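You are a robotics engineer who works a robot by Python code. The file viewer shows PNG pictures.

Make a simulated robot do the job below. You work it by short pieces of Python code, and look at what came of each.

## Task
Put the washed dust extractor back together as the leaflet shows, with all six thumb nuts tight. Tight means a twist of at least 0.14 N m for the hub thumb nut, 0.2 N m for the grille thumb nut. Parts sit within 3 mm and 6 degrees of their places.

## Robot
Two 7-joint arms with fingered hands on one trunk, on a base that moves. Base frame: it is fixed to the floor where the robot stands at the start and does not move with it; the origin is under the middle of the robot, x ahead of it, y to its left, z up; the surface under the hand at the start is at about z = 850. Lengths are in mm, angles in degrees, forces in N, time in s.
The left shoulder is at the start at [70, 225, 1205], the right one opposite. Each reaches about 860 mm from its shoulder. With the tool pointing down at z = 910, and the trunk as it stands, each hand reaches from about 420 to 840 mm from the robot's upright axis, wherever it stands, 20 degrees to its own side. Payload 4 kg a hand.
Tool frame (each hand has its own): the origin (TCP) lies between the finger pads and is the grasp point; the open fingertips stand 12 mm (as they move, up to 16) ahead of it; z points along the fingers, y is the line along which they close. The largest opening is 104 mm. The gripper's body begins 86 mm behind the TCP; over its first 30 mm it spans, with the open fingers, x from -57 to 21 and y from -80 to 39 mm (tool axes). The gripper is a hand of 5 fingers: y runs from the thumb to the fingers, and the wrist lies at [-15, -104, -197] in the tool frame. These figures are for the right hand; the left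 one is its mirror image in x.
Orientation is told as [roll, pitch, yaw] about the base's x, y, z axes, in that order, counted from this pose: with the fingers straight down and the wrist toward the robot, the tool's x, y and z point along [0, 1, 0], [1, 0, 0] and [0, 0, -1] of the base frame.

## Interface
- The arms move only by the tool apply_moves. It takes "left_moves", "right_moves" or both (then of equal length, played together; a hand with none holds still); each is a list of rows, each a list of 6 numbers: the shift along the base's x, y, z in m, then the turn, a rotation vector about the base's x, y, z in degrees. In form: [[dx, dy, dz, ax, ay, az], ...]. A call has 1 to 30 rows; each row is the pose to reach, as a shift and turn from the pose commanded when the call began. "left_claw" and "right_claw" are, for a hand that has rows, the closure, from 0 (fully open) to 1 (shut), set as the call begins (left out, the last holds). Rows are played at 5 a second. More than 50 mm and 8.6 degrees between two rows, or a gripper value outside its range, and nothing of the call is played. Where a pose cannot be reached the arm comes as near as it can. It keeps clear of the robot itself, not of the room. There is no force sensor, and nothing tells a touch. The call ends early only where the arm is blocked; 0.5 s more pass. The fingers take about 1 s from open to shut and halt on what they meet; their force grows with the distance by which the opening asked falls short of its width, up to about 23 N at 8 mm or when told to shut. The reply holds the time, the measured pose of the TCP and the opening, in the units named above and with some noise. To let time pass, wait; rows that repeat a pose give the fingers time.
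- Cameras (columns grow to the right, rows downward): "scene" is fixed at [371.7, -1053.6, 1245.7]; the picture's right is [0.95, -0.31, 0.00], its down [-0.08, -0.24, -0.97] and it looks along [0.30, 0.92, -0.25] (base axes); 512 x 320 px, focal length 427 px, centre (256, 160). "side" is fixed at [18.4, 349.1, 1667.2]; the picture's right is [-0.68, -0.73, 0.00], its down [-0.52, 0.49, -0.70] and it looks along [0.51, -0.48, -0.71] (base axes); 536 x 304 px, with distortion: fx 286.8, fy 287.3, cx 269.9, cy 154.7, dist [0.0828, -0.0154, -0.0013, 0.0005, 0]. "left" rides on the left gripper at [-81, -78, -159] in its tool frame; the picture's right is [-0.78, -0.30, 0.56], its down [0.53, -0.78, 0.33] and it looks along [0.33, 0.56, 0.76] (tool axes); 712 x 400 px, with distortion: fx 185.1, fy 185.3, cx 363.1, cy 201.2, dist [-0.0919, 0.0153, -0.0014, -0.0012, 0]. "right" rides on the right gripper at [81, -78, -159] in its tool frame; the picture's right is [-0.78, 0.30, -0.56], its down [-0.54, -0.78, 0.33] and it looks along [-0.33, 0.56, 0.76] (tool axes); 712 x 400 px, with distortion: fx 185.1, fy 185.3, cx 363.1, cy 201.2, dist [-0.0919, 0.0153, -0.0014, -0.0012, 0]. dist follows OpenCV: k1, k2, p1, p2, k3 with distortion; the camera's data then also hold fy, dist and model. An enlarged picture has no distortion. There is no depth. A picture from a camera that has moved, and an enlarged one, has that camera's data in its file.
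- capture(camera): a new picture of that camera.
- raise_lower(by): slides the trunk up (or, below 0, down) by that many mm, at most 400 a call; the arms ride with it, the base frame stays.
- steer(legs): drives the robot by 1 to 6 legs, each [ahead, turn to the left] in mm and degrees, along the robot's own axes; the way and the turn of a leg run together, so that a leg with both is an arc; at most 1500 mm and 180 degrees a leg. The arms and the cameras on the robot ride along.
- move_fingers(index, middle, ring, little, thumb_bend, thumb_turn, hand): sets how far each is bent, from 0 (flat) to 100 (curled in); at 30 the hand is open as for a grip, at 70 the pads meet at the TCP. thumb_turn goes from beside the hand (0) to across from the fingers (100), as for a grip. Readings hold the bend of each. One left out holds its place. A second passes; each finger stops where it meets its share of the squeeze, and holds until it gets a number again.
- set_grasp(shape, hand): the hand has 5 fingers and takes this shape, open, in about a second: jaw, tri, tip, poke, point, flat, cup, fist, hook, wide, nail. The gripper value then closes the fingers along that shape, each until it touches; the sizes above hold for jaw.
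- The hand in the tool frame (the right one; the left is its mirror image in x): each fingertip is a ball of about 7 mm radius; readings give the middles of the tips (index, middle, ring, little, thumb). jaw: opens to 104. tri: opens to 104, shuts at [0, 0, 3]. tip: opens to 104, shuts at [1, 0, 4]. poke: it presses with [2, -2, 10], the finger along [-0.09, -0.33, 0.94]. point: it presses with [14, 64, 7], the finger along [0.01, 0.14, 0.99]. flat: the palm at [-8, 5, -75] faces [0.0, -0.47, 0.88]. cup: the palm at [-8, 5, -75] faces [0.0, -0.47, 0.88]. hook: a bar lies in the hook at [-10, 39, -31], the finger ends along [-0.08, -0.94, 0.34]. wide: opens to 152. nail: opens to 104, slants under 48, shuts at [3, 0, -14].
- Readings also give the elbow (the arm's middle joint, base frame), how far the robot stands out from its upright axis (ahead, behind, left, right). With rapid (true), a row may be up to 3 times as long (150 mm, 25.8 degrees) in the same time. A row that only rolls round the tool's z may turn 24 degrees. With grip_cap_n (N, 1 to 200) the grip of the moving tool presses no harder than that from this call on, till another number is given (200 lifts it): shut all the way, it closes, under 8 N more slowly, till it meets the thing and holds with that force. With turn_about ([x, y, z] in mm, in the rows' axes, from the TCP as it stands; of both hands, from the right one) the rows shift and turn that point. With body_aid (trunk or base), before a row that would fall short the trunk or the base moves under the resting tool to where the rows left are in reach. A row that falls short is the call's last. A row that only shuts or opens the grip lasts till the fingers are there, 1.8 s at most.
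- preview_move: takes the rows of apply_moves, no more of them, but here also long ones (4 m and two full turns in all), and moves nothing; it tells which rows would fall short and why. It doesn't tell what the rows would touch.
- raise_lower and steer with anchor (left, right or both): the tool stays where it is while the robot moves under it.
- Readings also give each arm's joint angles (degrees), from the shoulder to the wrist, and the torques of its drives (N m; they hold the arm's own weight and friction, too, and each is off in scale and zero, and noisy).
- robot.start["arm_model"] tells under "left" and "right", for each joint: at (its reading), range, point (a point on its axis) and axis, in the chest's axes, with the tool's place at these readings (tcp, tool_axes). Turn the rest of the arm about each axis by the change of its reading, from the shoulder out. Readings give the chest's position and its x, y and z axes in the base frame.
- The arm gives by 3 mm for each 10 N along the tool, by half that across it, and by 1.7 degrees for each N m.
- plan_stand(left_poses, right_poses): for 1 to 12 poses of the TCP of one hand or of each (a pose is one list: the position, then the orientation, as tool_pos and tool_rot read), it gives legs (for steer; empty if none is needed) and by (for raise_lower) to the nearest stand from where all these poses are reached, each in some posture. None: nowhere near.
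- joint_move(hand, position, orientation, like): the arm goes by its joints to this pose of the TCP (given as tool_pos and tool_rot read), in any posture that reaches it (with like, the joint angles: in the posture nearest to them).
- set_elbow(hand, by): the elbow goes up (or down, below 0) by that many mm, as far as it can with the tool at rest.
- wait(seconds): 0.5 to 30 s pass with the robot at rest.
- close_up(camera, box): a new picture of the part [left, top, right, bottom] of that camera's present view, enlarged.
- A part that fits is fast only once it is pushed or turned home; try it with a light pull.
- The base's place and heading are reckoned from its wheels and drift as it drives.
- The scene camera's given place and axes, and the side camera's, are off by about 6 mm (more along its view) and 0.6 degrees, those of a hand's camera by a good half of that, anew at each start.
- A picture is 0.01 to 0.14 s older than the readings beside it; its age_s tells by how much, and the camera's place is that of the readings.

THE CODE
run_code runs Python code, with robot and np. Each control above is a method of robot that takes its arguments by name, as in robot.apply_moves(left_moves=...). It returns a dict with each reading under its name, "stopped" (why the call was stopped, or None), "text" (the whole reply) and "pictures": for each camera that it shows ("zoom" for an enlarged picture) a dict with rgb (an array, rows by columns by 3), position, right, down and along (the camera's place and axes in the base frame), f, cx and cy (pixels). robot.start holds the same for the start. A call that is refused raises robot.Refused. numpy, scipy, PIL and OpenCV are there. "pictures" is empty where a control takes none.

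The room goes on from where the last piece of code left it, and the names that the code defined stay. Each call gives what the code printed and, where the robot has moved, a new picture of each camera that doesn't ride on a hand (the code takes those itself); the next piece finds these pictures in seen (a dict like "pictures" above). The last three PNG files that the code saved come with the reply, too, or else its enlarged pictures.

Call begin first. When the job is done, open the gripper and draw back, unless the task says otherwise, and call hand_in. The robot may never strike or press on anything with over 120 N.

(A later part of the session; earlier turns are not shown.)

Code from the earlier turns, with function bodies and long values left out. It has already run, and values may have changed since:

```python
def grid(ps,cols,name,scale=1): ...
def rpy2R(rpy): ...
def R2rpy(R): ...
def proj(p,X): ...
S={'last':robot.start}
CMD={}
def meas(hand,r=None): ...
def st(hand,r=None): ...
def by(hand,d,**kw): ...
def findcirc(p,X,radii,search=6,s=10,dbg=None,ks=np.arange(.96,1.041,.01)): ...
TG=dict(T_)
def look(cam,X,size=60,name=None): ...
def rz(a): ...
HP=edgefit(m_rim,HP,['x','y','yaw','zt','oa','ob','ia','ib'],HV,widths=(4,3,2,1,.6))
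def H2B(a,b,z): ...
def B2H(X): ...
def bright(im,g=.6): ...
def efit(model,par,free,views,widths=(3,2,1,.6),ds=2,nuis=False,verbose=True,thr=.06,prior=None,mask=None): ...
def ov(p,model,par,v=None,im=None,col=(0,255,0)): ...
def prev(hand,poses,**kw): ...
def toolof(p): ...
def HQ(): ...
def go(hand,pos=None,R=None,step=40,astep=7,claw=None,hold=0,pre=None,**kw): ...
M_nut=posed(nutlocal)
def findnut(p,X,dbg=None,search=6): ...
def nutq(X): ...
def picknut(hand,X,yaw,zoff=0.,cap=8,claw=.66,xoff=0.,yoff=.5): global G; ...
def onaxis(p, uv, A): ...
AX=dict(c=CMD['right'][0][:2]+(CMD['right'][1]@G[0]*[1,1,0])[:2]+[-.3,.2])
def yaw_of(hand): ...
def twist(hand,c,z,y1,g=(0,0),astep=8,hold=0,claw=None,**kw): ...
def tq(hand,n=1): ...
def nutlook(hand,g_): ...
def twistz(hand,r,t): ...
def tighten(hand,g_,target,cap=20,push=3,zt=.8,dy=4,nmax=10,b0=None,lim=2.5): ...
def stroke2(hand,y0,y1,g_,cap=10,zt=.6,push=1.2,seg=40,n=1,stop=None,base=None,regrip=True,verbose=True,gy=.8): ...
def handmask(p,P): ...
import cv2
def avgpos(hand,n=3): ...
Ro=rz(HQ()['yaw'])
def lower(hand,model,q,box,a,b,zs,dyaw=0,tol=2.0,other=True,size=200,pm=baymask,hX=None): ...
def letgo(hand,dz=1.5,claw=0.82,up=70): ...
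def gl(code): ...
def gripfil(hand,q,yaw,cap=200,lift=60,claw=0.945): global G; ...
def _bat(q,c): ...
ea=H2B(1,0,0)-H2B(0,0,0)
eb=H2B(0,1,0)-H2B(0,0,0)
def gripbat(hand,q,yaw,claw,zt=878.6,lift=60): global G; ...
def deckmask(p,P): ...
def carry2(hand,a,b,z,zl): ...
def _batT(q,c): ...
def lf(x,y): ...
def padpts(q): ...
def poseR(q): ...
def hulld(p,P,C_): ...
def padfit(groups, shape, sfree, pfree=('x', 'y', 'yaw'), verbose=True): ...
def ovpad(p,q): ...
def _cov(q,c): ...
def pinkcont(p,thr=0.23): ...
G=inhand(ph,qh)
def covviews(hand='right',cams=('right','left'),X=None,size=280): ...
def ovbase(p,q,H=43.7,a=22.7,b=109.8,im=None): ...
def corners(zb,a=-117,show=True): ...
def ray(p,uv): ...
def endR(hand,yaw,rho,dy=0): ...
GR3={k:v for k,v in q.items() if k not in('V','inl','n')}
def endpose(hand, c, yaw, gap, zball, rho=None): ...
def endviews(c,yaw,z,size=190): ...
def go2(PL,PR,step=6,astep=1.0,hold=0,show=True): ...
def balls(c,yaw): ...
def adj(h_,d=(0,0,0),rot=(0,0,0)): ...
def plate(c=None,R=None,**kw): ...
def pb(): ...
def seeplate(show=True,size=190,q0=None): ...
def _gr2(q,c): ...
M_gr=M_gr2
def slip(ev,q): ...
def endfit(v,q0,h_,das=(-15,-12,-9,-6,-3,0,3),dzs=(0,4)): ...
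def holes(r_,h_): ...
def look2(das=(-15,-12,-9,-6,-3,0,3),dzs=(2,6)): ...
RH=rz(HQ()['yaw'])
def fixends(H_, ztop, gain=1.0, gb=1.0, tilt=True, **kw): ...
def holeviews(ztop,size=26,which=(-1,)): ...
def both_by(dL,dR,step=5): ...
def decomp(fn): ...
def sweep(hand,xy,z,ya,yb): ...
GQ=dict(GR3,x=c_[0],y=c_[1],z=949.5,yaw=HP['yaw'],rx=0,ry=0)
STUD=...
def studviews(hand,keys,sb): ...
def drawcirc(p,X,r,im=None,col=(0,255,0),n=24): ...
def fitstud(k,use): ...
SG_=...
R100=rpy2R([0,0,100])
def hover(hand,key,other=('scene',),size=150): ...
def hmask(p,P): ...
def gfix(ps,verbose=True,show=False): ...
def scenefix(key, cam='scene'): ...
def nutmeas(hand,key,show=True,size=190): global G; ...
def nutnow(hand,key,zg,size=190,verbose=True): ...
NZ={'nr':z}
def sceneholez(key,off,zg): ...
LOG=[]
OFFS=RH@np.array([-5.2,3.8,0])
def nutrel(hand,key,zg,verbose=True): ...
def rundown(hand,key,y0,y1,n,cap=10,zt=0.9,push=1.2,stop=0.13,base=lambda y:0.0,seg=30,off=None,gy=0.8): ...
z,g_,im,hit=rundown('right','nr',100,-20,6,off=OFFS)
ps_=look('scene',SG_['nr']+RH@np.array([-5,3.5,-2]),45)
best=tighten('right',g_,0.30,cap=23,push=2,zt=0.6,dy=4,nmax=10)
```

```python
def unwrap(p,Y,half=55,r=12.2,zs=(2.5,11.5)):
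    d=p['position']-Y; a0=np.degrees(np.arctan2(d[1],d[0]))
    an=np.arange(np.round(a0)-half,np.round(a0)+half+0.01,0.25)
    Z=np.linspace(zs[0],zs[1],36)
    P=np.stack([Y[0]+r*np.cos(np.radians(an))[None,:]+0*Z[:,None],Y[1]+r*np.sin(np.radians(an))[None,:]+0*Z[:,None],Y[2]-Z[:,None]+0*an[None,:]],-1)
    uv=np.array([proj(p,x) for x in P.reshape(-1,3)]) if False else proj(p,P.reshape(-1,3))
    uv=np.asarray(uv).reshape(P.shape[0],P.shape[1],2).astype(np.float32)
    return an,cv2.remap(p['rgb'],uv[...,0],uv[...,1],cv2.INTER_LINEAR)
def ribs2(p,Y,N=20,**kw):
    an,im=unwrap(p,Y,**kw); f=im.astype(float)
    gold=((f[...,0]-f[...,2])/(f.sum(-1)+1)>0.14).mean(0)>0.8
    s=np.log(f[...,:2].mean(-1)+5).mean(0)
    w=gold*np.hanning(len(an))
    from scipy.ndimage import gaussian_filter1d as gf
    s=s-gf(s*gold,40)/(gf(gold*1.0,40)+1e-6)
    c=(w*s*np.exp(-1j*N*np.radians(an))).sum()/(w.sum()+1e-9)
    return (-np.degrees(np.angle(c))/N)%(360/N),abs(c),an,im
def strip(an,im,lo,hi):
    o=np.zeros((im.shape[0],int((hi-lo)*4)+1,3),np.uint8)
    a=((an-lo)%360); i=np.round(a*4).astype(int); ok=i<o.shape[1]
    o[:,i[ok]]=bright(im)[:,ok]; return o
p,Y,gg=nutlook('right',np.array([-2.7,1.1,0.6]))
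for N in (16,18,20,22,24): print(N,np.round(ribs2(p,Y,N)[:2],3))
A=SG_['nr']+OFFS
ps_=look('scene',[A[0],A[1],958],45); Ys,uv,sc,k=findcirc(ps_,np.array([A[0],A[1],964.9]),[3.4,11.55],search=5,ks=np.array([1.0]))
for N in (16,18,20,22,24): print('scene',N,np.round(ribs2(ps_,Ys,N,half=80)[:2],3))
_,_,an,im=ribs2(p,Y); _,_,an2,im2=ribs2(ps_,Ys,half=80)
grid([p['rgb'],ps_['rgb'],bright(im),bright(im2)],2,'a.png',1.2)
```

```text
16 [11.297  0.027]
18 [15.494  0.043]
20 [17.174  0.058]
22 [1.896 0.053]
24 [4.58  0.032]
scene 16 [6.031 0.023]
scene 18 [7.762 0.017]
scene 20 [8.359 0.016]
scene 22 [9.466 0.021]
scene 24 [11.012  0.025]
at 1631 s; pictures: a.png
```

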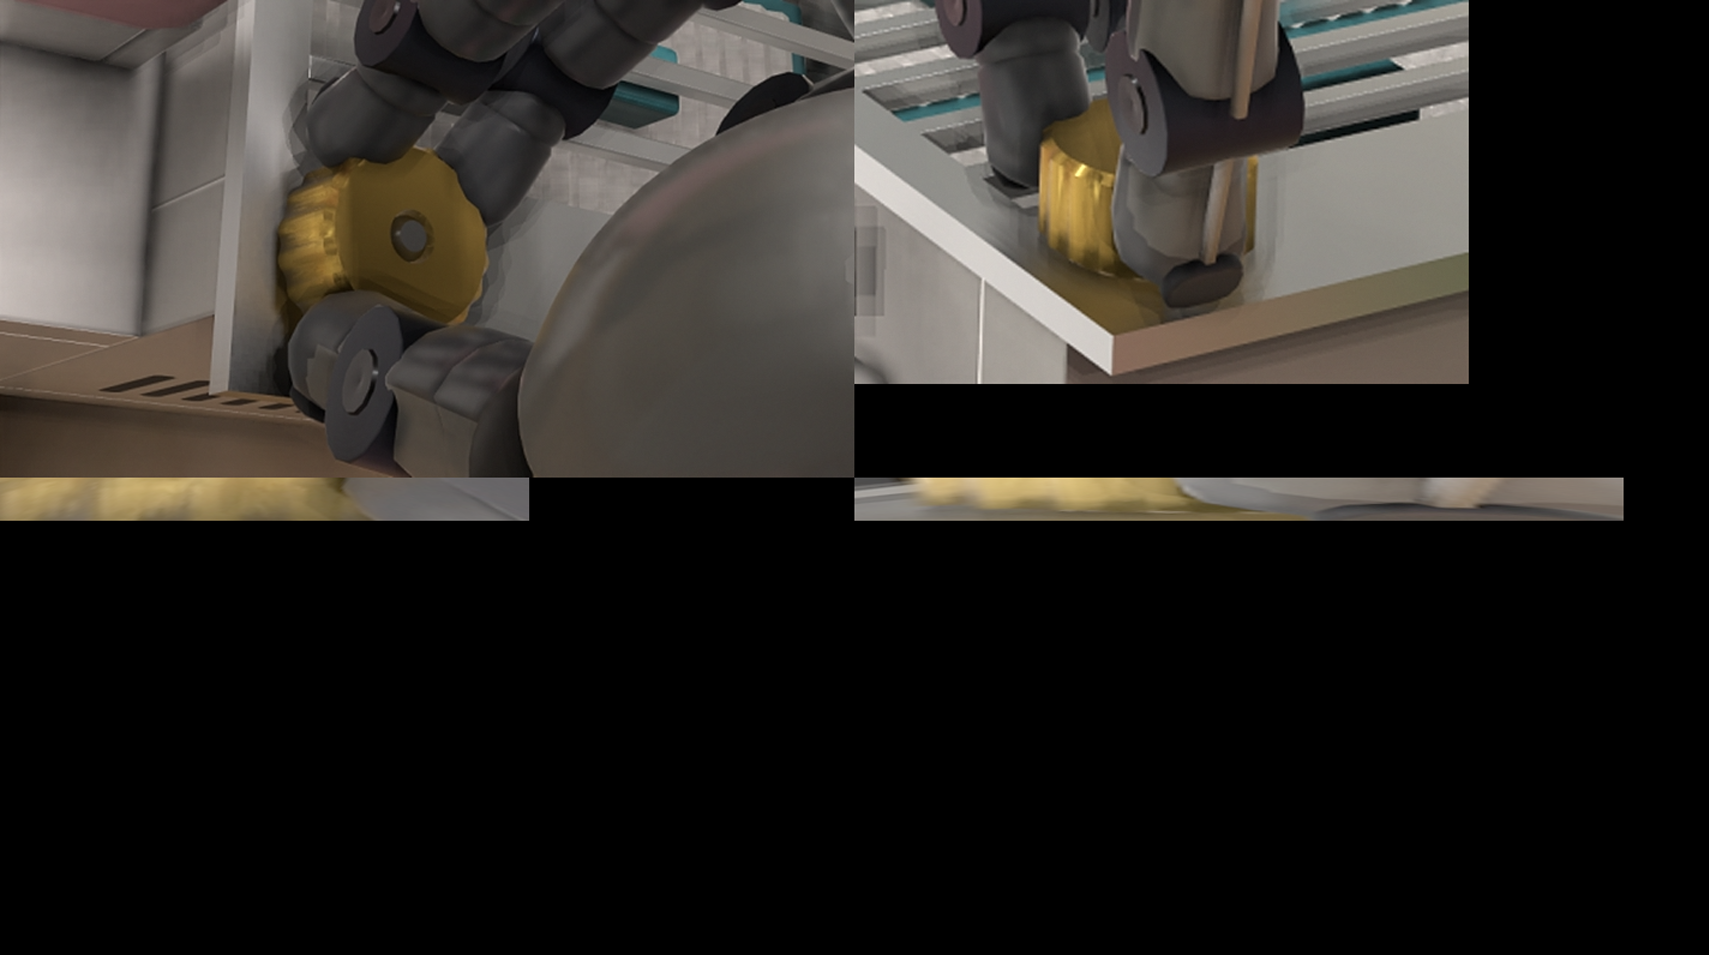

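```python
def more(hand,b0,gg,push,n,dy=4,target=0.32,lim=5,g=(0,0.8)):
    ims=[];y0=yaw_of(hand);c=AX['c'];z=AX['z'];best=0
    for k in range(1,n+1):
        y=y0-k*dy
        r=twist(hand,c,z-push,y,g,astep=2,hold=1,check=False)
        t=tq(hand,3); tz=twistz(hand,r,t)-b0; best=min(best,tz)
        p,Y,gg=nutlook(hand,gg); f=r[hand+'_fingertips']
        ims.append(bright(p['rgb'][60:340,200:520]))
        print('yaw %.0f twist %.2f'%(y,tz),t.round(2)[4:],'yaw err %.1f zerr %.1f'%(R2rpy(meas(hand)[1])[2]-y,meas(hand)[0][2]-CMD[hand][0][2]),'ribs %.1f (%.2f)'%ribs2(p,Y)[:2],'nut',gg.round(1),[f[i] for i in (0,1,4)],r[hand+'_opening'])
        if tz<-target or np.linalg.norm(gg[:2])>lim: break
    grid(ims,5,'a.png',1)
    return best,gg
best,gg=more('right',0.02,gg,2,6)
```

```text
yaw 72 twist -0.19 [0.21 0.6  0.13] yaw err 0.8 zerr 0.7 ribs 14.1 (0.05) nut [-3.1  1.2  0.6] [[9.4, 11.0, 4.2], [-10.1, 14.2, 3.4], [-0.8, -17.3, 3.4]] 13.1
yaw 68 twist -0.16 [-0.02  0.83  0.06] yaw err 0.9 zerr 0.6 ribs 10.9 (0.04) nut [-3.1  1.2  0.6] [[9.4, 11.0, 4.2], [-9.8, 13.5, 3.1], [-0.8, -17.3, 3.4]] 13.0
yaw 64 twist -0.18 [-0.2   0.68  0.06] yaw err 0.6 zerr 0.7 ribs 7.4 (0.04) nut [-3.2  1.2  0.6] [[9.4, 11.0, 4.2], [-9.8, 13.5, 3.1], [-0.8, -17.3, 3.4]] 12.8
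yaw 60 twist -0.19 [-0.31  0.75  0.04] yaw err 0.9 zerr 0.6 ribs 2.6 (0.02) nut [-3.4  1.4  0.6] [[9.4, 11.0, 4.2], [-9.8, 13.5, 3.1], [-0.8, -17.3, 3.4]] 12.8
yaw 56 twist -0.27 [-0.39  0.9   0.09] yaw err 0.5 zerr 0.7 ribs 0.1 (0.02) nut [-3.4  1.4  0.6] [[7.0, 13.0, 4.6], [-9.8, 13.5, 3.1], [1.0, -15.8, 2.2]] 13.2
yaw 52 twist -0.19 [-0.5   0.81  0.03] yaw err 1.0 zerr 1.4 ribs 0.1 (0.02) nut [-3.9  1.6  0.6] [[8.2, 12.2, 4.3], [-9.8, 13.5, 3.1], [-0.8, -15.9, 2.1]] 13.2
at 1642 s; pictures: scene, side, a.png
```

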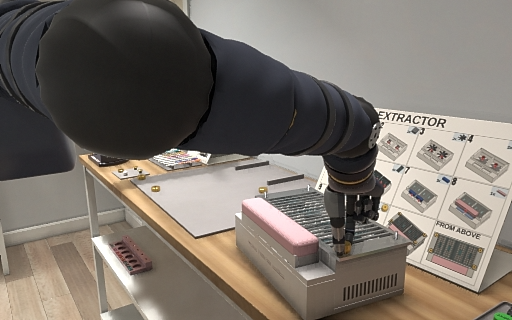

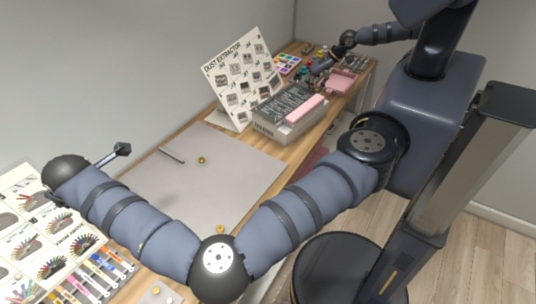

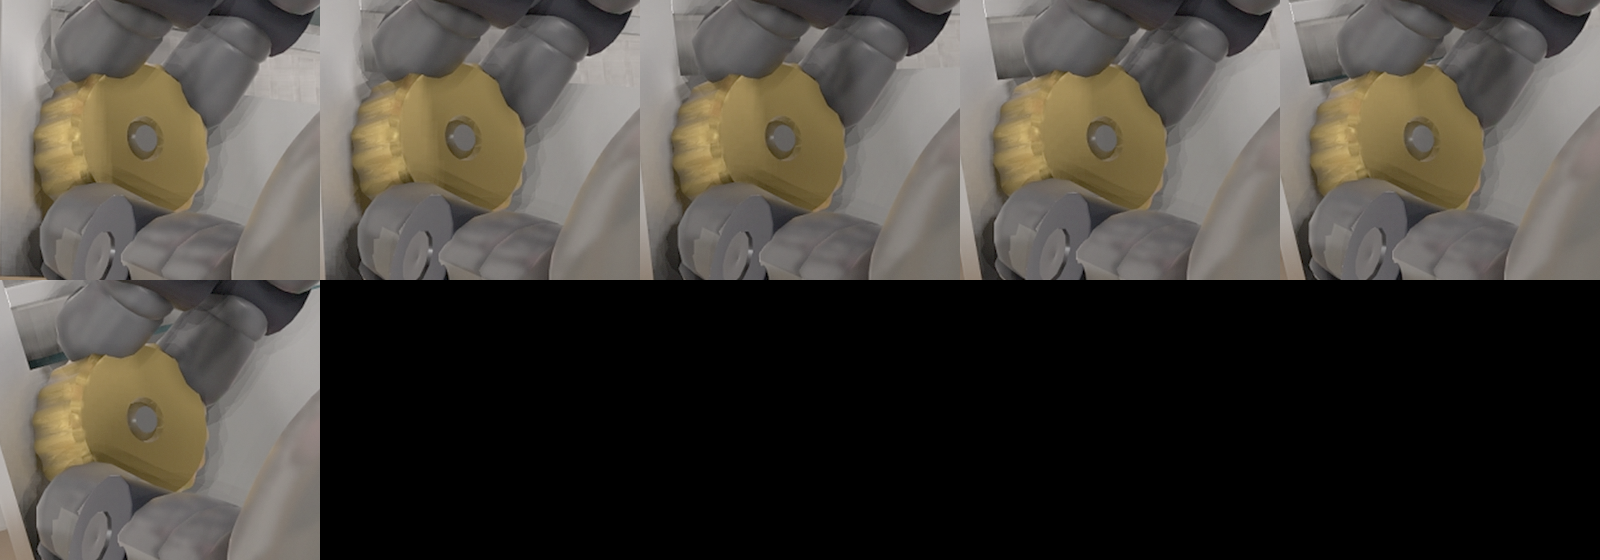

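```python
best,gg=more('right',0.02,gg,2,6,lim=6)
```

```text
yaw 48 twist -0.24 [-0.52  0.68  0.07] yaw err 0.7 zerr 1.4 ribs 0.2 (0.03) nut [-4.7  1.7  0.6] [[8.0, 10.7, 3.4], [-10.1, 14.6, 4.7], [-1.9, -17.2, 1.9]] 13.3
yaw 44 twist -0.25 [-0.63  0.48  0.05] yaw err 0.5 zerr 1.3 ribs 17.2 (0.03) nut [-4.   1.8  0.6] [[7.9, 10.0, 3.8], [-10.1, 14.6, 4.7], [-2.9, -16.9, 2.2]] 12.7
yaw 40 twist -0.24 [-0.37  0.45  0.12] yaw err 1.0 zerr 1.4 ribs 13.6 (0.03) nut [-3.9  1.6  0.6] [[7.9, 10.0, 3.8], [-10.3, 14.0, 3.7], [-1.4, -17.2, 1.9]] 12.3
yaw 36 twist -0.30 [-0.31  0.47  0.2 ] yaw err 0.8 zerr 0.1 ribs 10.0 (0.03) nut [-3.3  1.4  0.6] [[7.9, 10.0, 3.8], [-9.1, 13.0, 3.8], [-0.8, -17.3, 1.7]] 12.1
yaw 32 twist 0.02 [ 0.08 -1.12 -0.14] yaw err 0.3 zerr 1.1 ribs 17.4 (0.02) nut [1.1 0.6 0.6] [[9.8, 7.6, 4.5], [-8.8, 8.1, 3.0], [13.1, 1.3, -3.0]] 6.5
yaw 28 twist -0.05 [ 0.47 -0.37  0.05] yaw err 0.2 zerr 1.2 ribs 5.1 (0.01) nut [-0.4 -1.6  0.6] [[11.6, 1.7, 4.5], [-9.4, -1.8, 1.1], [19.0, 6.5, -3.0]] 0.2
at 1653 s; pictures: scene, side, a.png
```

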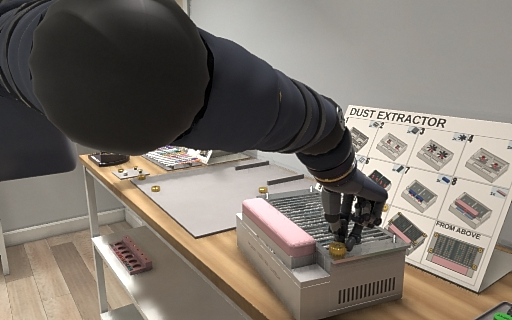

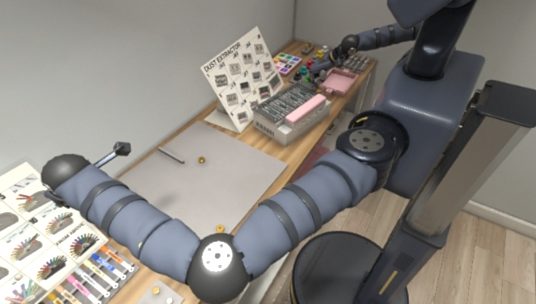

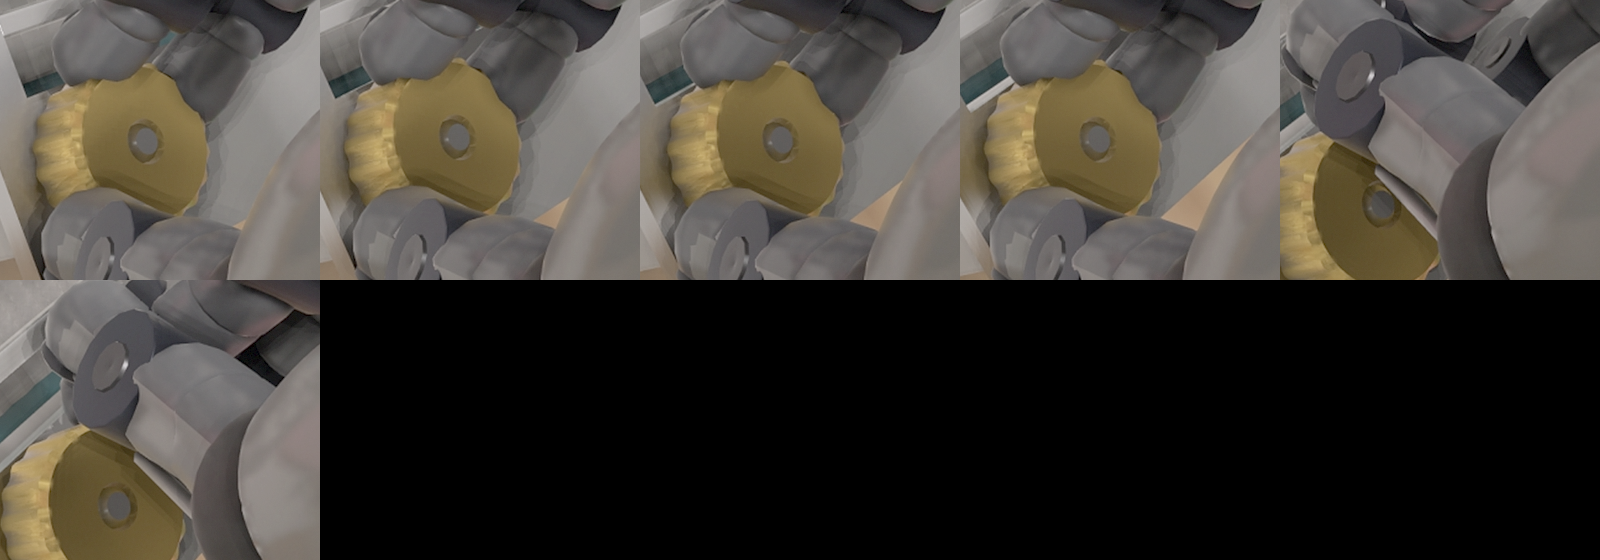

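```python
p0=look('right',SG_['nr'],110); s0=look('scene',SG_['nr'],110)
R=CMD['right'][1]
go('right',CMD['right'][0]+R@np.array([0,3,-4]),R,step=3,check=False,grip_cap_n=3); st('right')
go('right',CMD['right'][0]+[0,0,25],R,step=8,check=False); st('right')
go('right',CMD['right'][0]+[0,0,40],R,step=15,claw=0.3,check=False,grip_cap_n=200,hold=3); st('right')
print(S['last']['right_fingertips'])
p1=look('right',H2B(-20,-100,950),220); s1=look('scene',H2B(-20,-80,930),260)
grid([p0,s0,ov(p1,M_gr,GQ),s1],2,'a.png',1.2)
```

```text
right t=1654.0 pos [ 686.4 -535.4  966.1] rpy [ 0.4 -0.2 28. ] err [ 1.7 -2.3 -0.2] [0.4 0.  0. ] open 0.2 stopped None
right t=1655.4 pos [ 685.5 -533.5  991.1] rpy [ 0.5  0.  28.1] err [ 0.8 -0.4 -0.2] [0.4 0.2 0.1] open 0.2 stopped None
right t=1656.8 pos [ 684.5 -534.6 1032.5] rpy [ 0.5  0.  28.1] err [-0.2 -1.5  1.2] [0.4 0.2 0.1] open 71.9 stopped None
[[9.4, 44.1, 2.9], [-8.7, 42.2, 4.1], [-24.6, -6.9, -55.0], [-36.7, -7.6, -61.4], [-0.1, -44.1, 2.7]]
at 1657 s; pictures: scene, side, a.png
```

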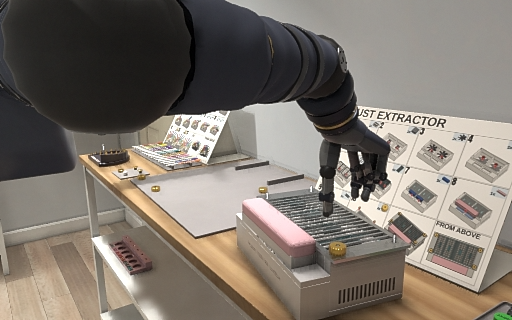

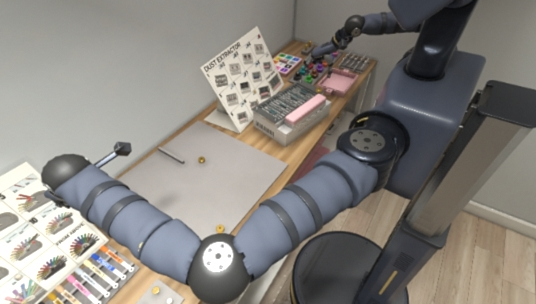

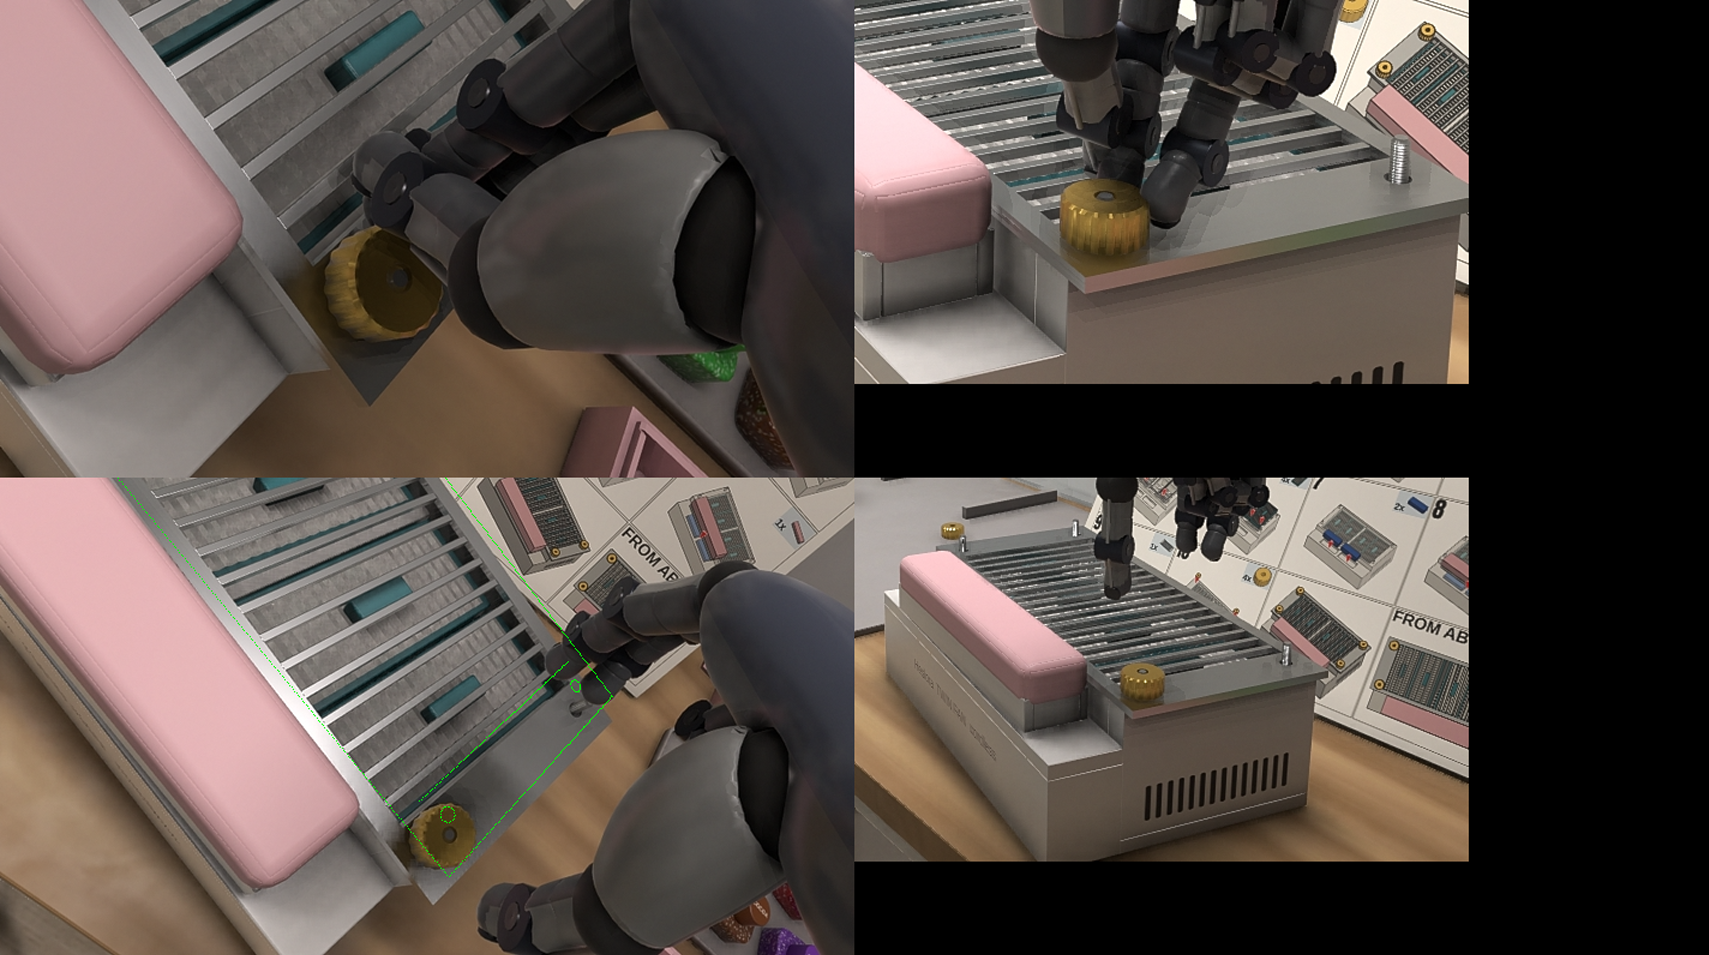

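```python
for fn in (H2B,B2H,corners): decomp(fn)
print(HP); print(Ro)
vs=[]
go('right',H2B(10,-120,1045),[0,0,10],hold=2); vs.append(look('right',H2B(-5,-80,949.5),260))
go('right',H2B(20,0,1060),[0,0,40],hold=2); vs.append(look('right',H2B(-5,20,949.5),380))
go('right',H2B(20,110,1050),[0,0,60],hold=2); vs.append(look('right',H2B(-5,90,949.5),260))
best=None
for da,db,dy in [(-4,-5,-2),(-5,-6,-3),(-3,-4,-2.5),(-6,-6,-2)]:
    c_=H2B(0.6+da,db,949.5)
    q=efit(M_gr,dict(GQ,x=c_[0],y=c_[1],yaw=GQ['yaw']+dy),['x','y','yaw'],vs,widths=(5,3,2,1,0.6),ds=3,mask=hmask,verbose=False)
    print(B2H([q['x'],q['y'],949.5]).round(2),round(q['yaw']-HP['yaw'],2),q['n'],round(q['inl'],2))
    if best is None or q['n']*q['inl']>best['n']*best['inl']: best=q
grid([ov(v,M_gr,best) for v in vs],2,'a.png',1.2)
```

```text
def H2B (a, b, z)
   return ((rz(HP['yaw'])@np.array([a,b,0.0]))+[HP['x'],HP['y'],z])
def B2H (X)
   X=np.array(X,float) | return (rz(-HP['yaw'])@(X-[HP['x'],HP['y'],0]))
def corners (zb, a=-117, show=True)
   o=[] | L10: | for in (107, -107) (end L230) | b_=it | X=H2B(a,b_,zb) | L78: | for in ('right', 'left') (end L206) | cam=it | L140: | for in HX2 (end L174) | h_=it |   append look(cam,h_,240) | goto L140 | L174: | HX2 | h_=h_ |   append hfix2(([look(cam,X,50)]+[]))[0] | goto L78 | L206: | ('right', 'left') | h_=h_ | cam=cam | o.append([]) | goto L10 | L230: | (107, -107) | ims=[] | L262: | for in zip(o,(107.1, -107.1)) (end L1006) | _u=it | _u=_u0 | v1=_u0; v2=_u1 | b_=_u1 | L286: | for in (v1,v2) (end L996) | v=it | im=bright(v['rgb'],0.7).copy() | L488: | for in (np.array([]+*(3, 0, 0)),np.array([]+*(0, 3, 0)),np.array([]+*(0, 0, 3))) (end L952) | dd=it | P=np.array([H2B(*(np.array([a,b_,zb])+dd)),H2B(a,b_,zb)]) | uv=np.array(proj(v,P))[(None:None,None:2)] | cv2.line(im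,tuple(np.round(uv[0]).astype(int)),tuple(np.round(uv[1]).astype(int)),(255, 0, 0),1) | goto L488 | L952: | (np.array([]+*(3, 0, 0)),np.array([]+*(0, 3, 0)),np.array([]+*(0, 0, 3))) | ims.append(im) | goto L286 | L996: | (v1,v2) | goto L262 | L1006: | zip(o,(107.1, -107.1)) | if_false show ->L1052 | grid(ims,2,'a.png',1) | L1052: | return o | h_=? | h_=? | cam=?
{'x': np.float64(721.1555429405997), 'y': np.float64(-394.0219061313453), 'yaw': np.float64(5.718550324514543), 'zt': np.float64(944.9329594926493), 'oa': np.float64(69.35061202058071), 'ob': np.float64(146.85527999265844), 'ia': np.float64(63.43967211095429), 'ib': np.float64(128.63815753433047), 'V': array([[-0.00251925,  0.36197548, -0.00270855,  0.05170706,  0.04639806, -0.02206166],
       [-0.03737759, -0.62992798, -0.29180373,  0.03938572,  0.0097938 , -0.05200298],
       [ 0.04236255,  0.26713372,  0.29445907,  0.03679468,  0.0288491 ,  0.04451838]]), 'sa': np.float64(-0.13423193102964412), 'sb': np.float64(66.13703276023772), 'so': np.float64(23.861779216963072), 'si': np.float64(19.957991575242016), 'zs': np.float64(865.9903232115612), 'ba': np.float64(-94.6041725405605), 'bb': np.float64(47.883856757012225), 'bha': np.float64(14.331588511690883), 'bhb': np.float64(40.62777107705639), 'zd': np.float64(920.9344143116339), 'da': np.float64(-118.53936830596697), 'dw': np.float64(3.537174130657458), 'zv': np.float64(932.8151590279907), 'la': np.float64(58.570802473660926), 'zl': np.float64(906.0512823895912), 'zf': np.float64(860.5118564418183)}
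[[ 0.99502336 -0.09964191  0.        ]
 [ 0.09964191  0.99502336  0.        ]
 [ 0.          0.          1.        ]]
[ -4.74  -6.5  949.5 ] -2.86 515 0.33
[ -4.74  -6.48 949.5 ] -2.86 515 0.33
[ -4.73  -6.47 949.5 ] -2.87 517 0.31
[ -4.74  -6.48 949.5 ] -2.86 517 0.31
at 1661 s; pictures: scene, side, a.png
```

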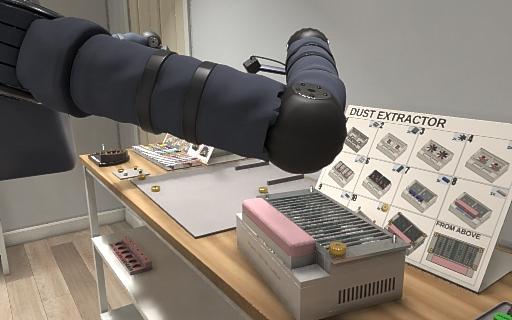

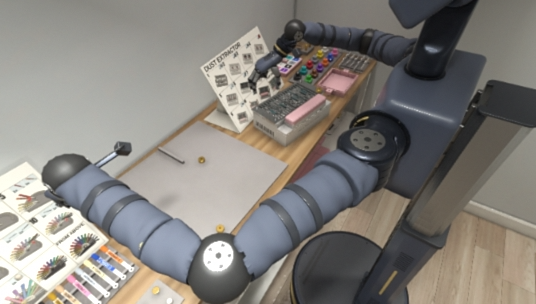

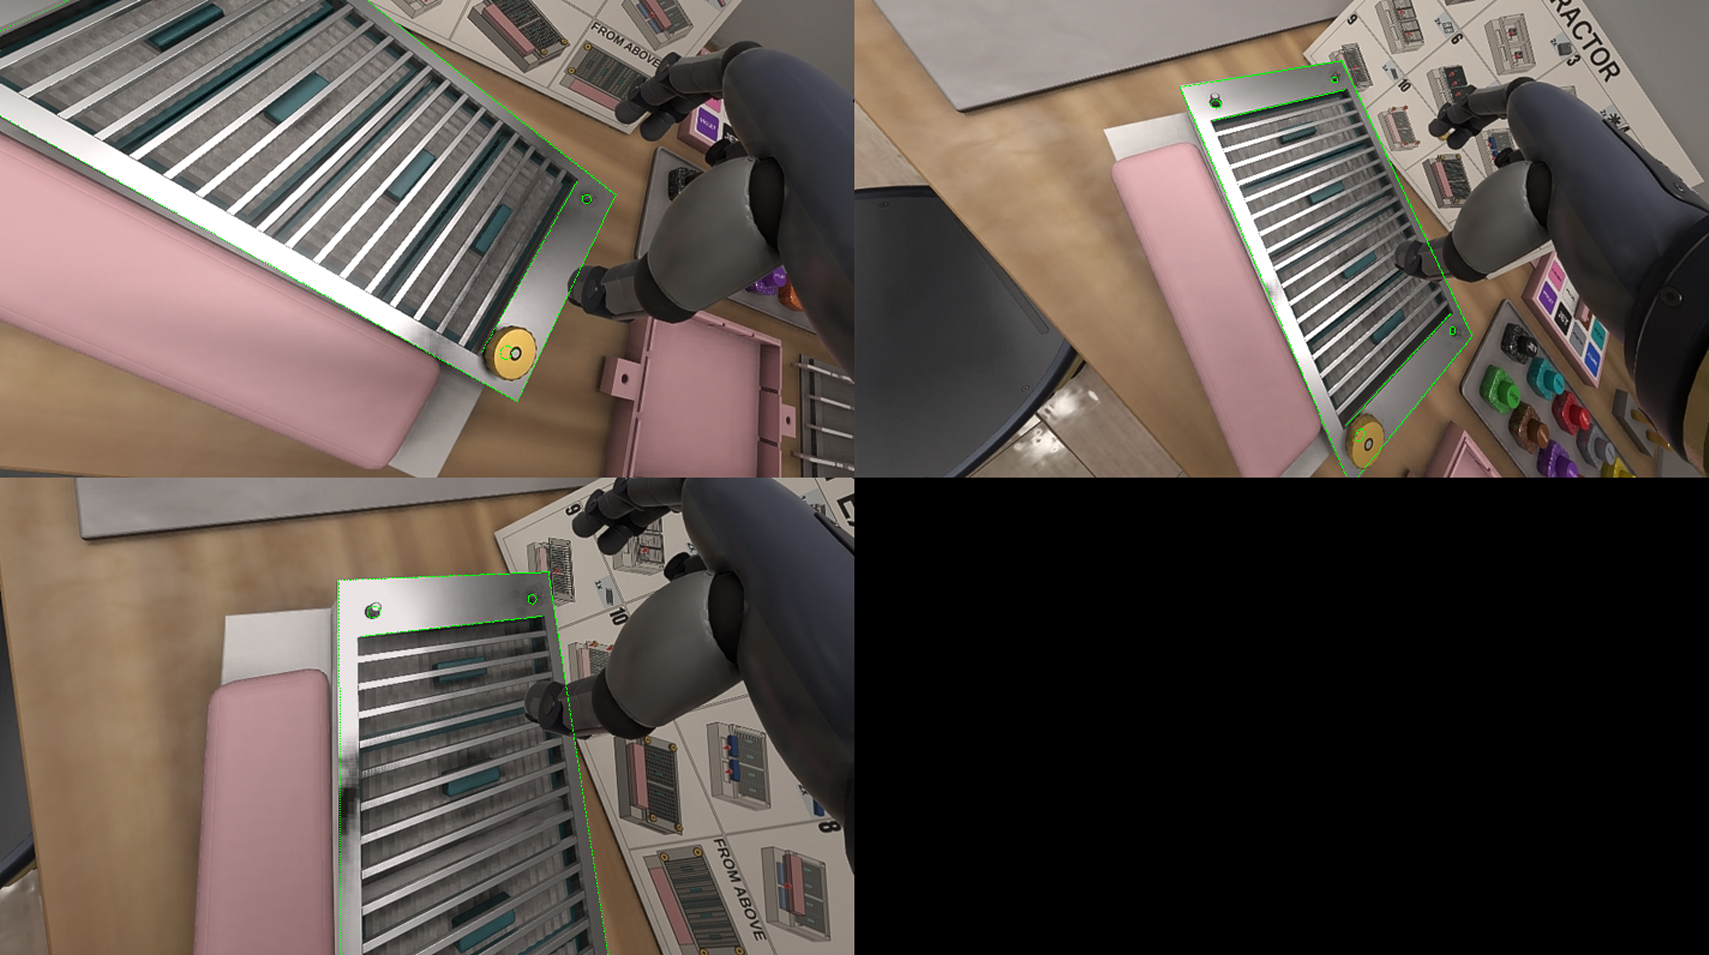

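```python
HP0=dict(HP)
SGH={k:B2H(v) for k,v in SG_.items()}
def sethouse(da,db,dyaw):
    global RH,Ro,ea,eb,GQ,STUD,SG_,OFFS
    c=H2B(da,db,0); HP['x'],HP['y']=c[0],c[1]; HP['yaw']+=dyaw
    RH=rz(HP['yaw']); Ro=RH.copy(); ea=RH[:,0].copy(); eb=RH[:,1].copy()
    c_=H2B(0.6,0,949.5); GQ=dict(GR3,x=c_[0],y=c_[1],z=949.5,yaw=HP['yaw'],rx=0,ry=0)
    SG_={k:H2B(*v) for k,v in SGH.items()}; STUD=dict(SG_)
print(ea,eb)
sethouse(-4.2,-6.2,-2.87)
print({k:v.round(1) for k,v in SG_.items()})
for yw in (13,30,45):
    prev('right',[(np.array([740,-100,1050.]),rpy2R([0,0,45])),(TG['gD']+[0,0,110],rpy2R([0,0,yw])),(TG['gD'],rpy2R([0,0,yw]))])
```

```text
[0.99502336 0.09964191 0.        ] [-0.09964191  0.99502336  0.        ]
{'nr': array([ 673.5, -539.5,  963.5]), 'fr': array([ 777.7, -534. ,  963.5]), 'nl': array([ 659.1, -266.1,  963.6]), 'fl': array([ 763.1, -260.7,  963.6])}
right right hand would fall short: row 3 (row 3: the arm would meet the robot's body; short by 61.0 mm and 0.0 degrees; the last pose is in reach with the trunk moved by -100.0 mm; with body_aid the robot looks for a place from which the rows are in reach)
right fingertips at the last pose, as now bent (base frame): [[792.0, 50.0, 868.0], [795.0, 32.0, 868.0], [750.0, 5.0, 927.0], [751.0, -6.0, 934.0], [708.0, 21.0, 869.0]]
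right every row is in reach
right fingertips at the last pose, as now bent (base frame): [[784.0, 61.0, 868.0], [792.0, 45.0, 868.0], [757.0, 6.0, 927.0], [762.0, -4.0, 934.0], [713.0, 9.0, 869.0]]
right every row is in reach
right fingertips at the last pose, as now bent (base frame): [[775.0, 69.0, 868.0], [787.0, 55.0, 868.0], [764.0, 8.0, 927.0], [771.0, 0.0, 934.0], [720.0, 0.0, 869.0]]
at 1661 s; pictures: scene, side
```

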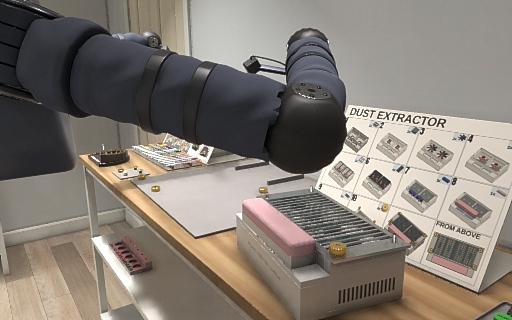

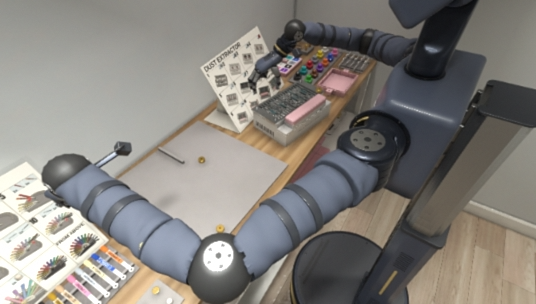

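```python
go('right',[740,-100,1050],[0,0,45],claw=0.66,grip_cap_n=200); go('right',TG['gD']+[0,0,110],[0,0,45]); st('right'); print(S['last']['right_elbow'])
p=look('right',TG['gD'],120); Y,sc,k=findnut(p,TG['gD']); print(Y.round(1),sc,k)
assert sc>1.0 and np.linalg.norm(Y-TG['gD'])<4
p,q=picknut('right',Y,45,zoff=0.5,cap=8)
print(S['last']['right_elbow'], {k:round(float(q[k]),2) for k in ('rx','ry')})
grid([ov(p,M_nut,q)],1,'a.png')
```

```text
right t=1664.6 pos [751.7  30.6 983.3] rpy [ 0.2  0.1 45.5] err [ 1.4 -0.8  1.3] [0.1 0.2 0.5] open 33.6 stopped None
[574.2, -342.5, 1186.4]
[751.   30.7 872. ] 1.844524580535948 0.99
right t=1666.9 pos [751.5  31.1 893.6] rpy [ 0.2  0.  45.5] err [ 0.5  0.4 -0.4] [0.1 0.1 0.5] open 33.6 stopped None
nut [750.9  31.2 872. ] 1.05 0.99
right t=1669.3 pos [750.3  29.9 874. ] rpy [ 0.1 -0.  45.5] err [ 0.8 -0.7  1.2] [0.1 0.1 0.5] open 33.6 stopped None
before closing [0.78 1.45 1.45] 1.2
right t=1671.0 pos [750.1  30.1 873.9] rpy [ 0.2  0.  45.5] err [ 0.6 -0.5  1.1] [0.1 0.1 0.5] open 17.1 stopped None
[[9.1, 14.0, 4.2], [-7.6, 15.4, 4.2], [-24.8, -6.9, -61.6], [-35.7, -7.1, -66.9], [-0.5, -18.0, 2.9]]
closed [-0.16  0.82  1.37] 1.14 0.99
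right t=1672.0 pos [748.5  29.1 897.6] rpy [ 0.1 -0.  45.5] err [-1.  -1.5  0.8] [0.1 0.1 0.5] open 17.1 stopped None
[[9.1, 14.0, 4.2], [-9.1, 14.7, 3.6], [-24.8, -5.0, -66.1], [-36.1, -5.1, -69.6], [-0.7, -17.4, 2.7]]
{'x': 750.44, 'y': 30.63, 'rx': -0.87, 'ry': -1.57} n 27 med 0.023 inl 1.0
lifted [-0.17  1.07  1.37] 1.22 1.01
[558.7, -332.4, 1145.6] {'rx': -0.87, 'ry': -1.57}
at 1672 s; pictures: scene, side, b.png, a.png
```

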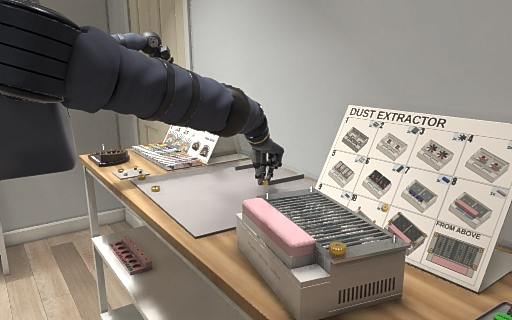

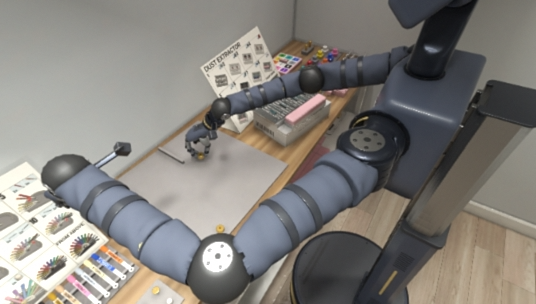

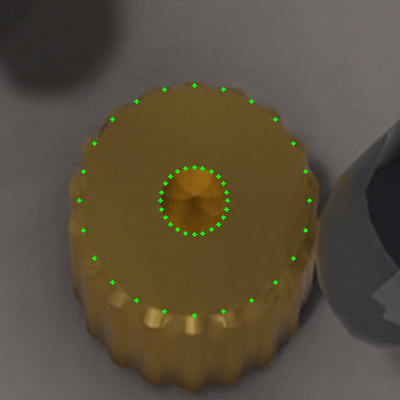

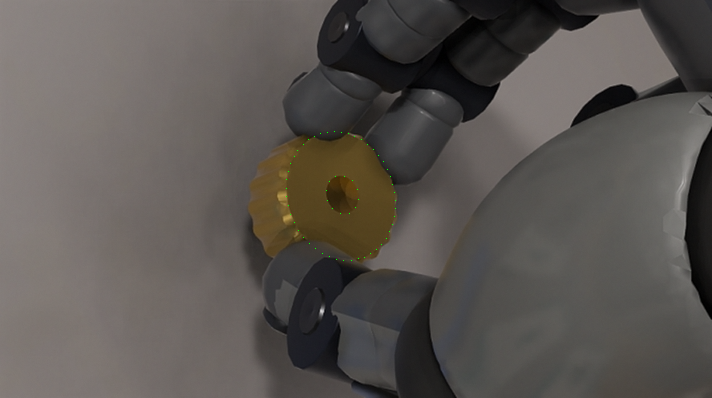

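```python
def aim(hand,key,sz=70):
    # nut and stud tip from one picture, uncorrected frame
    global G
    T,R=meas(hand); Xn=T+R@G[0]
    p=look(hand,(Xn+SG_[key])/2,sz); T,R=toolof(p)
    Y,sc,k=findnut(p,T+R@G[0],search=4); G=(R.T@(Y-T),G[1])
    Xs,uv,sc2,k2=findcirc(p,SG_[key],[2.05],search=3,s=20,ks=np.array([0.95,1.0]))
    q=efit(M_nut,nutq(Y),['x','y','rx','ry'],[p],widths=(1,0.6,0.4),mask=handmask,verbose=False)
    print('nut',B2H(Y).round(2),'sc %.2f k %.2f tilt %.1f %.1f'%(sc,k,q['rx'],q['ry']),'hand',G[0].round(2),'| stud',B2H(Xs).round(2),'sc %.2f'%sc2,'expected',B2H(SG_[key]).round(2))
    im=drawcirc(p,Y,11.55,bright(p['rgb']).copy()); drawcirc(p,Y,3.4,im); drawcirc(p,Xs,2.05,im,n=12); drawcirc(p,Xs-[0,0,14],3.0,im,(255,0,0),n=12)
    return Y,Xs,im
by('right',[0,0,140],step=30)
go('right',[700,-250,1045],[0,0,60],step=30)
go('right',SG_['fr']+[0,0,70]-R100@G[0],R100,step=30)
go('right',SG_['fr']+[0,0,44]-R100@G[0],R100,step=10,hold=2); st('right')
print(S['last']['right_fingertips'])
Y,Xs,im=aim('right','fr')
ps_=look('scene',SG_['fr']+OFFS+[0,0,15],80)
grid([im,ps_],2,'a.png',1.3)
```

```text
right t=1679.5 pos [ 777.8 -536.  1008.9] rpy [  0.2  -0.3 100.3] err [ 0.  -0.9  0. ] [0.3 0.2 0.3] open 15.6 stopped None
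[[9.0, 14.2, 5.0], [-9.2, 16.4, 3.6], [-25.7, -4.8, -66.1], [-37.1, -4.7, -70.6], [-0.7, -17.4, 2.7]]
nut [  54.34 -137.57 1007.33] sc 1.26 k 1.00 tilt -0.1 -1.4 hand [-0.74  0.97  1.37] | stud [  52.13 -135.81  963.5 ] sc 0.43 expected [  53.45 -136.25  963.5 ]
at 1680 s; pictures: scene, side, a.png
```

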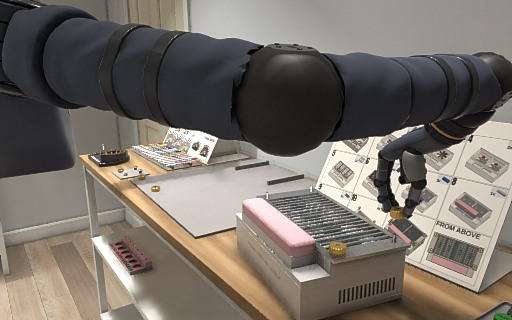

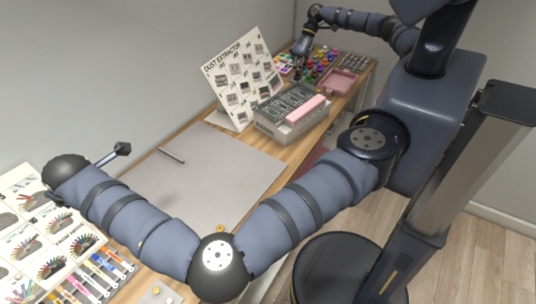

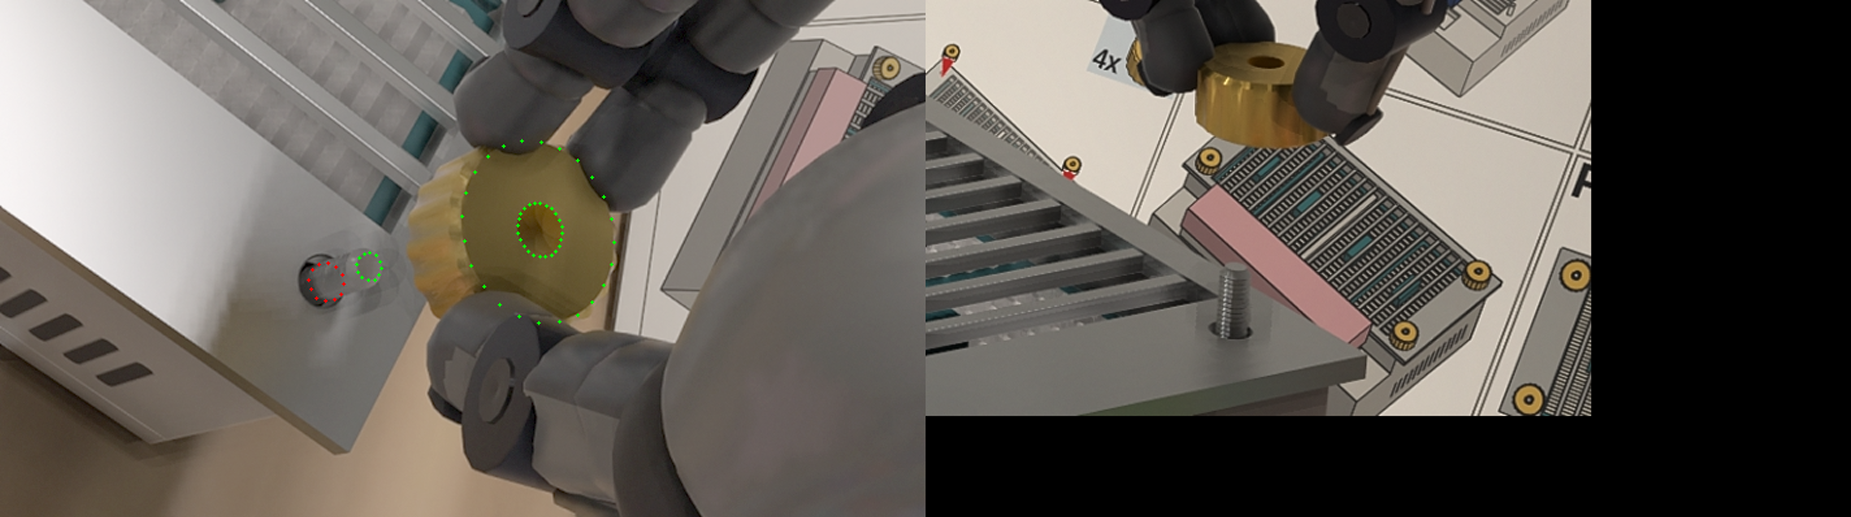

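```python
def nutraw(hand):
    global G
    T,R=meas(hand); p=look(hand,T+R@G[0]-[0,0,5],60); T,R=toolof(p)
    Y,sc,k=findnut(p,T+R@G[0],search=4); G=(R.T@(Y-T),G[1])
    im=drawcirc(p,Y,11.55,bright(p['rgb']).copy()); drawcirc(p,Y,3.4,im)
    return Y,sc,im
def puton(hand,Y,Xs,zoffs=0):
    d=Xs-Y
    by(hand,[d[0],d[1],980.0-Y[2]],step=6,hold=2,check=False)
    for i in range(4):
        Y,sc,im=nutraw(hand); d=Xs-Y; print('  over',round(Y[2],1),'off',(RH.T@d)[:2].round(2),'hand',G[0].round(2),round(float(sc),2))
        assert sc>0.9
        if np.linalg.norm(d[:2])<0.6: break
        by(hand,[d[0]*0.8,d[1]*0.8,0],step=2,hold=2,check=False)
    assert np.linalg.norm(d[:2])<1.1
    e0=avgpos(hand,2)[2]-CMD[hand][0][2]; print('  e0',round(e0,2))
    for i,dz in enumerate((3,2,2,2,2,1.5,1.5,1.2,1.2)):
        by(hand,[0,0,-dz],step=2,hold=1,check=False)
        e=avgpos(hand,2)[2]-CMD[hand][0][2]
        Y,sc,im=nutraw(hand); d=Xs-Y
        print('  z %.1f e %.1f'%(Y[2],e),'off',(RH.T@d)[:2].round(2),'hand',G[0].round(2),round(float(sc),2))
        if e>min(e0,0.6)+1.5: break
    return Y,im
Y,im=puton('right',Y,Xs)
ps_=look('scene',SG_['fr']+OFFS+[0,0,-2],45)
grid([im,ps_],2,'a.png',1.3)
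```

```text
over 979.4 off [-0.55 -1.58] hand [-0.77  0.92  1.37] 1.35
  over 979.9 off [0.28 0.48] hand [-0.74  0.99  1.37] 1.33
  e0 0.51
  z 977.6 e 1.9 off [-0.06  0.92] hand [-0.78  0.98  1.37] 1.38
  z 974.9 e 0.5 off [0.45 1.23] hand [-0.73  1.03  1.37] 1.36
  z 973.0 e 0.0 off [1.42 1.53] hand [-0.67  1.02  1.37] 1.35
  z 971.2 e 0.3 off [0.59 0.89] hand [-0.3   0.89  1.37] 1.32
  z 968.5 e 0.1 off [ 0.69 -0.13] hand [-0.61  1.24  1.37] 1.27
  z 967.0 e 0.1 off [ 1.48 -0.39] hand [-0.76  0.97  1.37] 1.44
  z 966.6 e 1.3 off [ 1.31 -0.63] hand [-1.01  0.98  1.37] 1.4
  z 967.3 e 3.2 off [-0.41  0.64] hand [-1.23  0.98  1.37] 1.41
at 1691 s; pictures: scene, side, a.png
```

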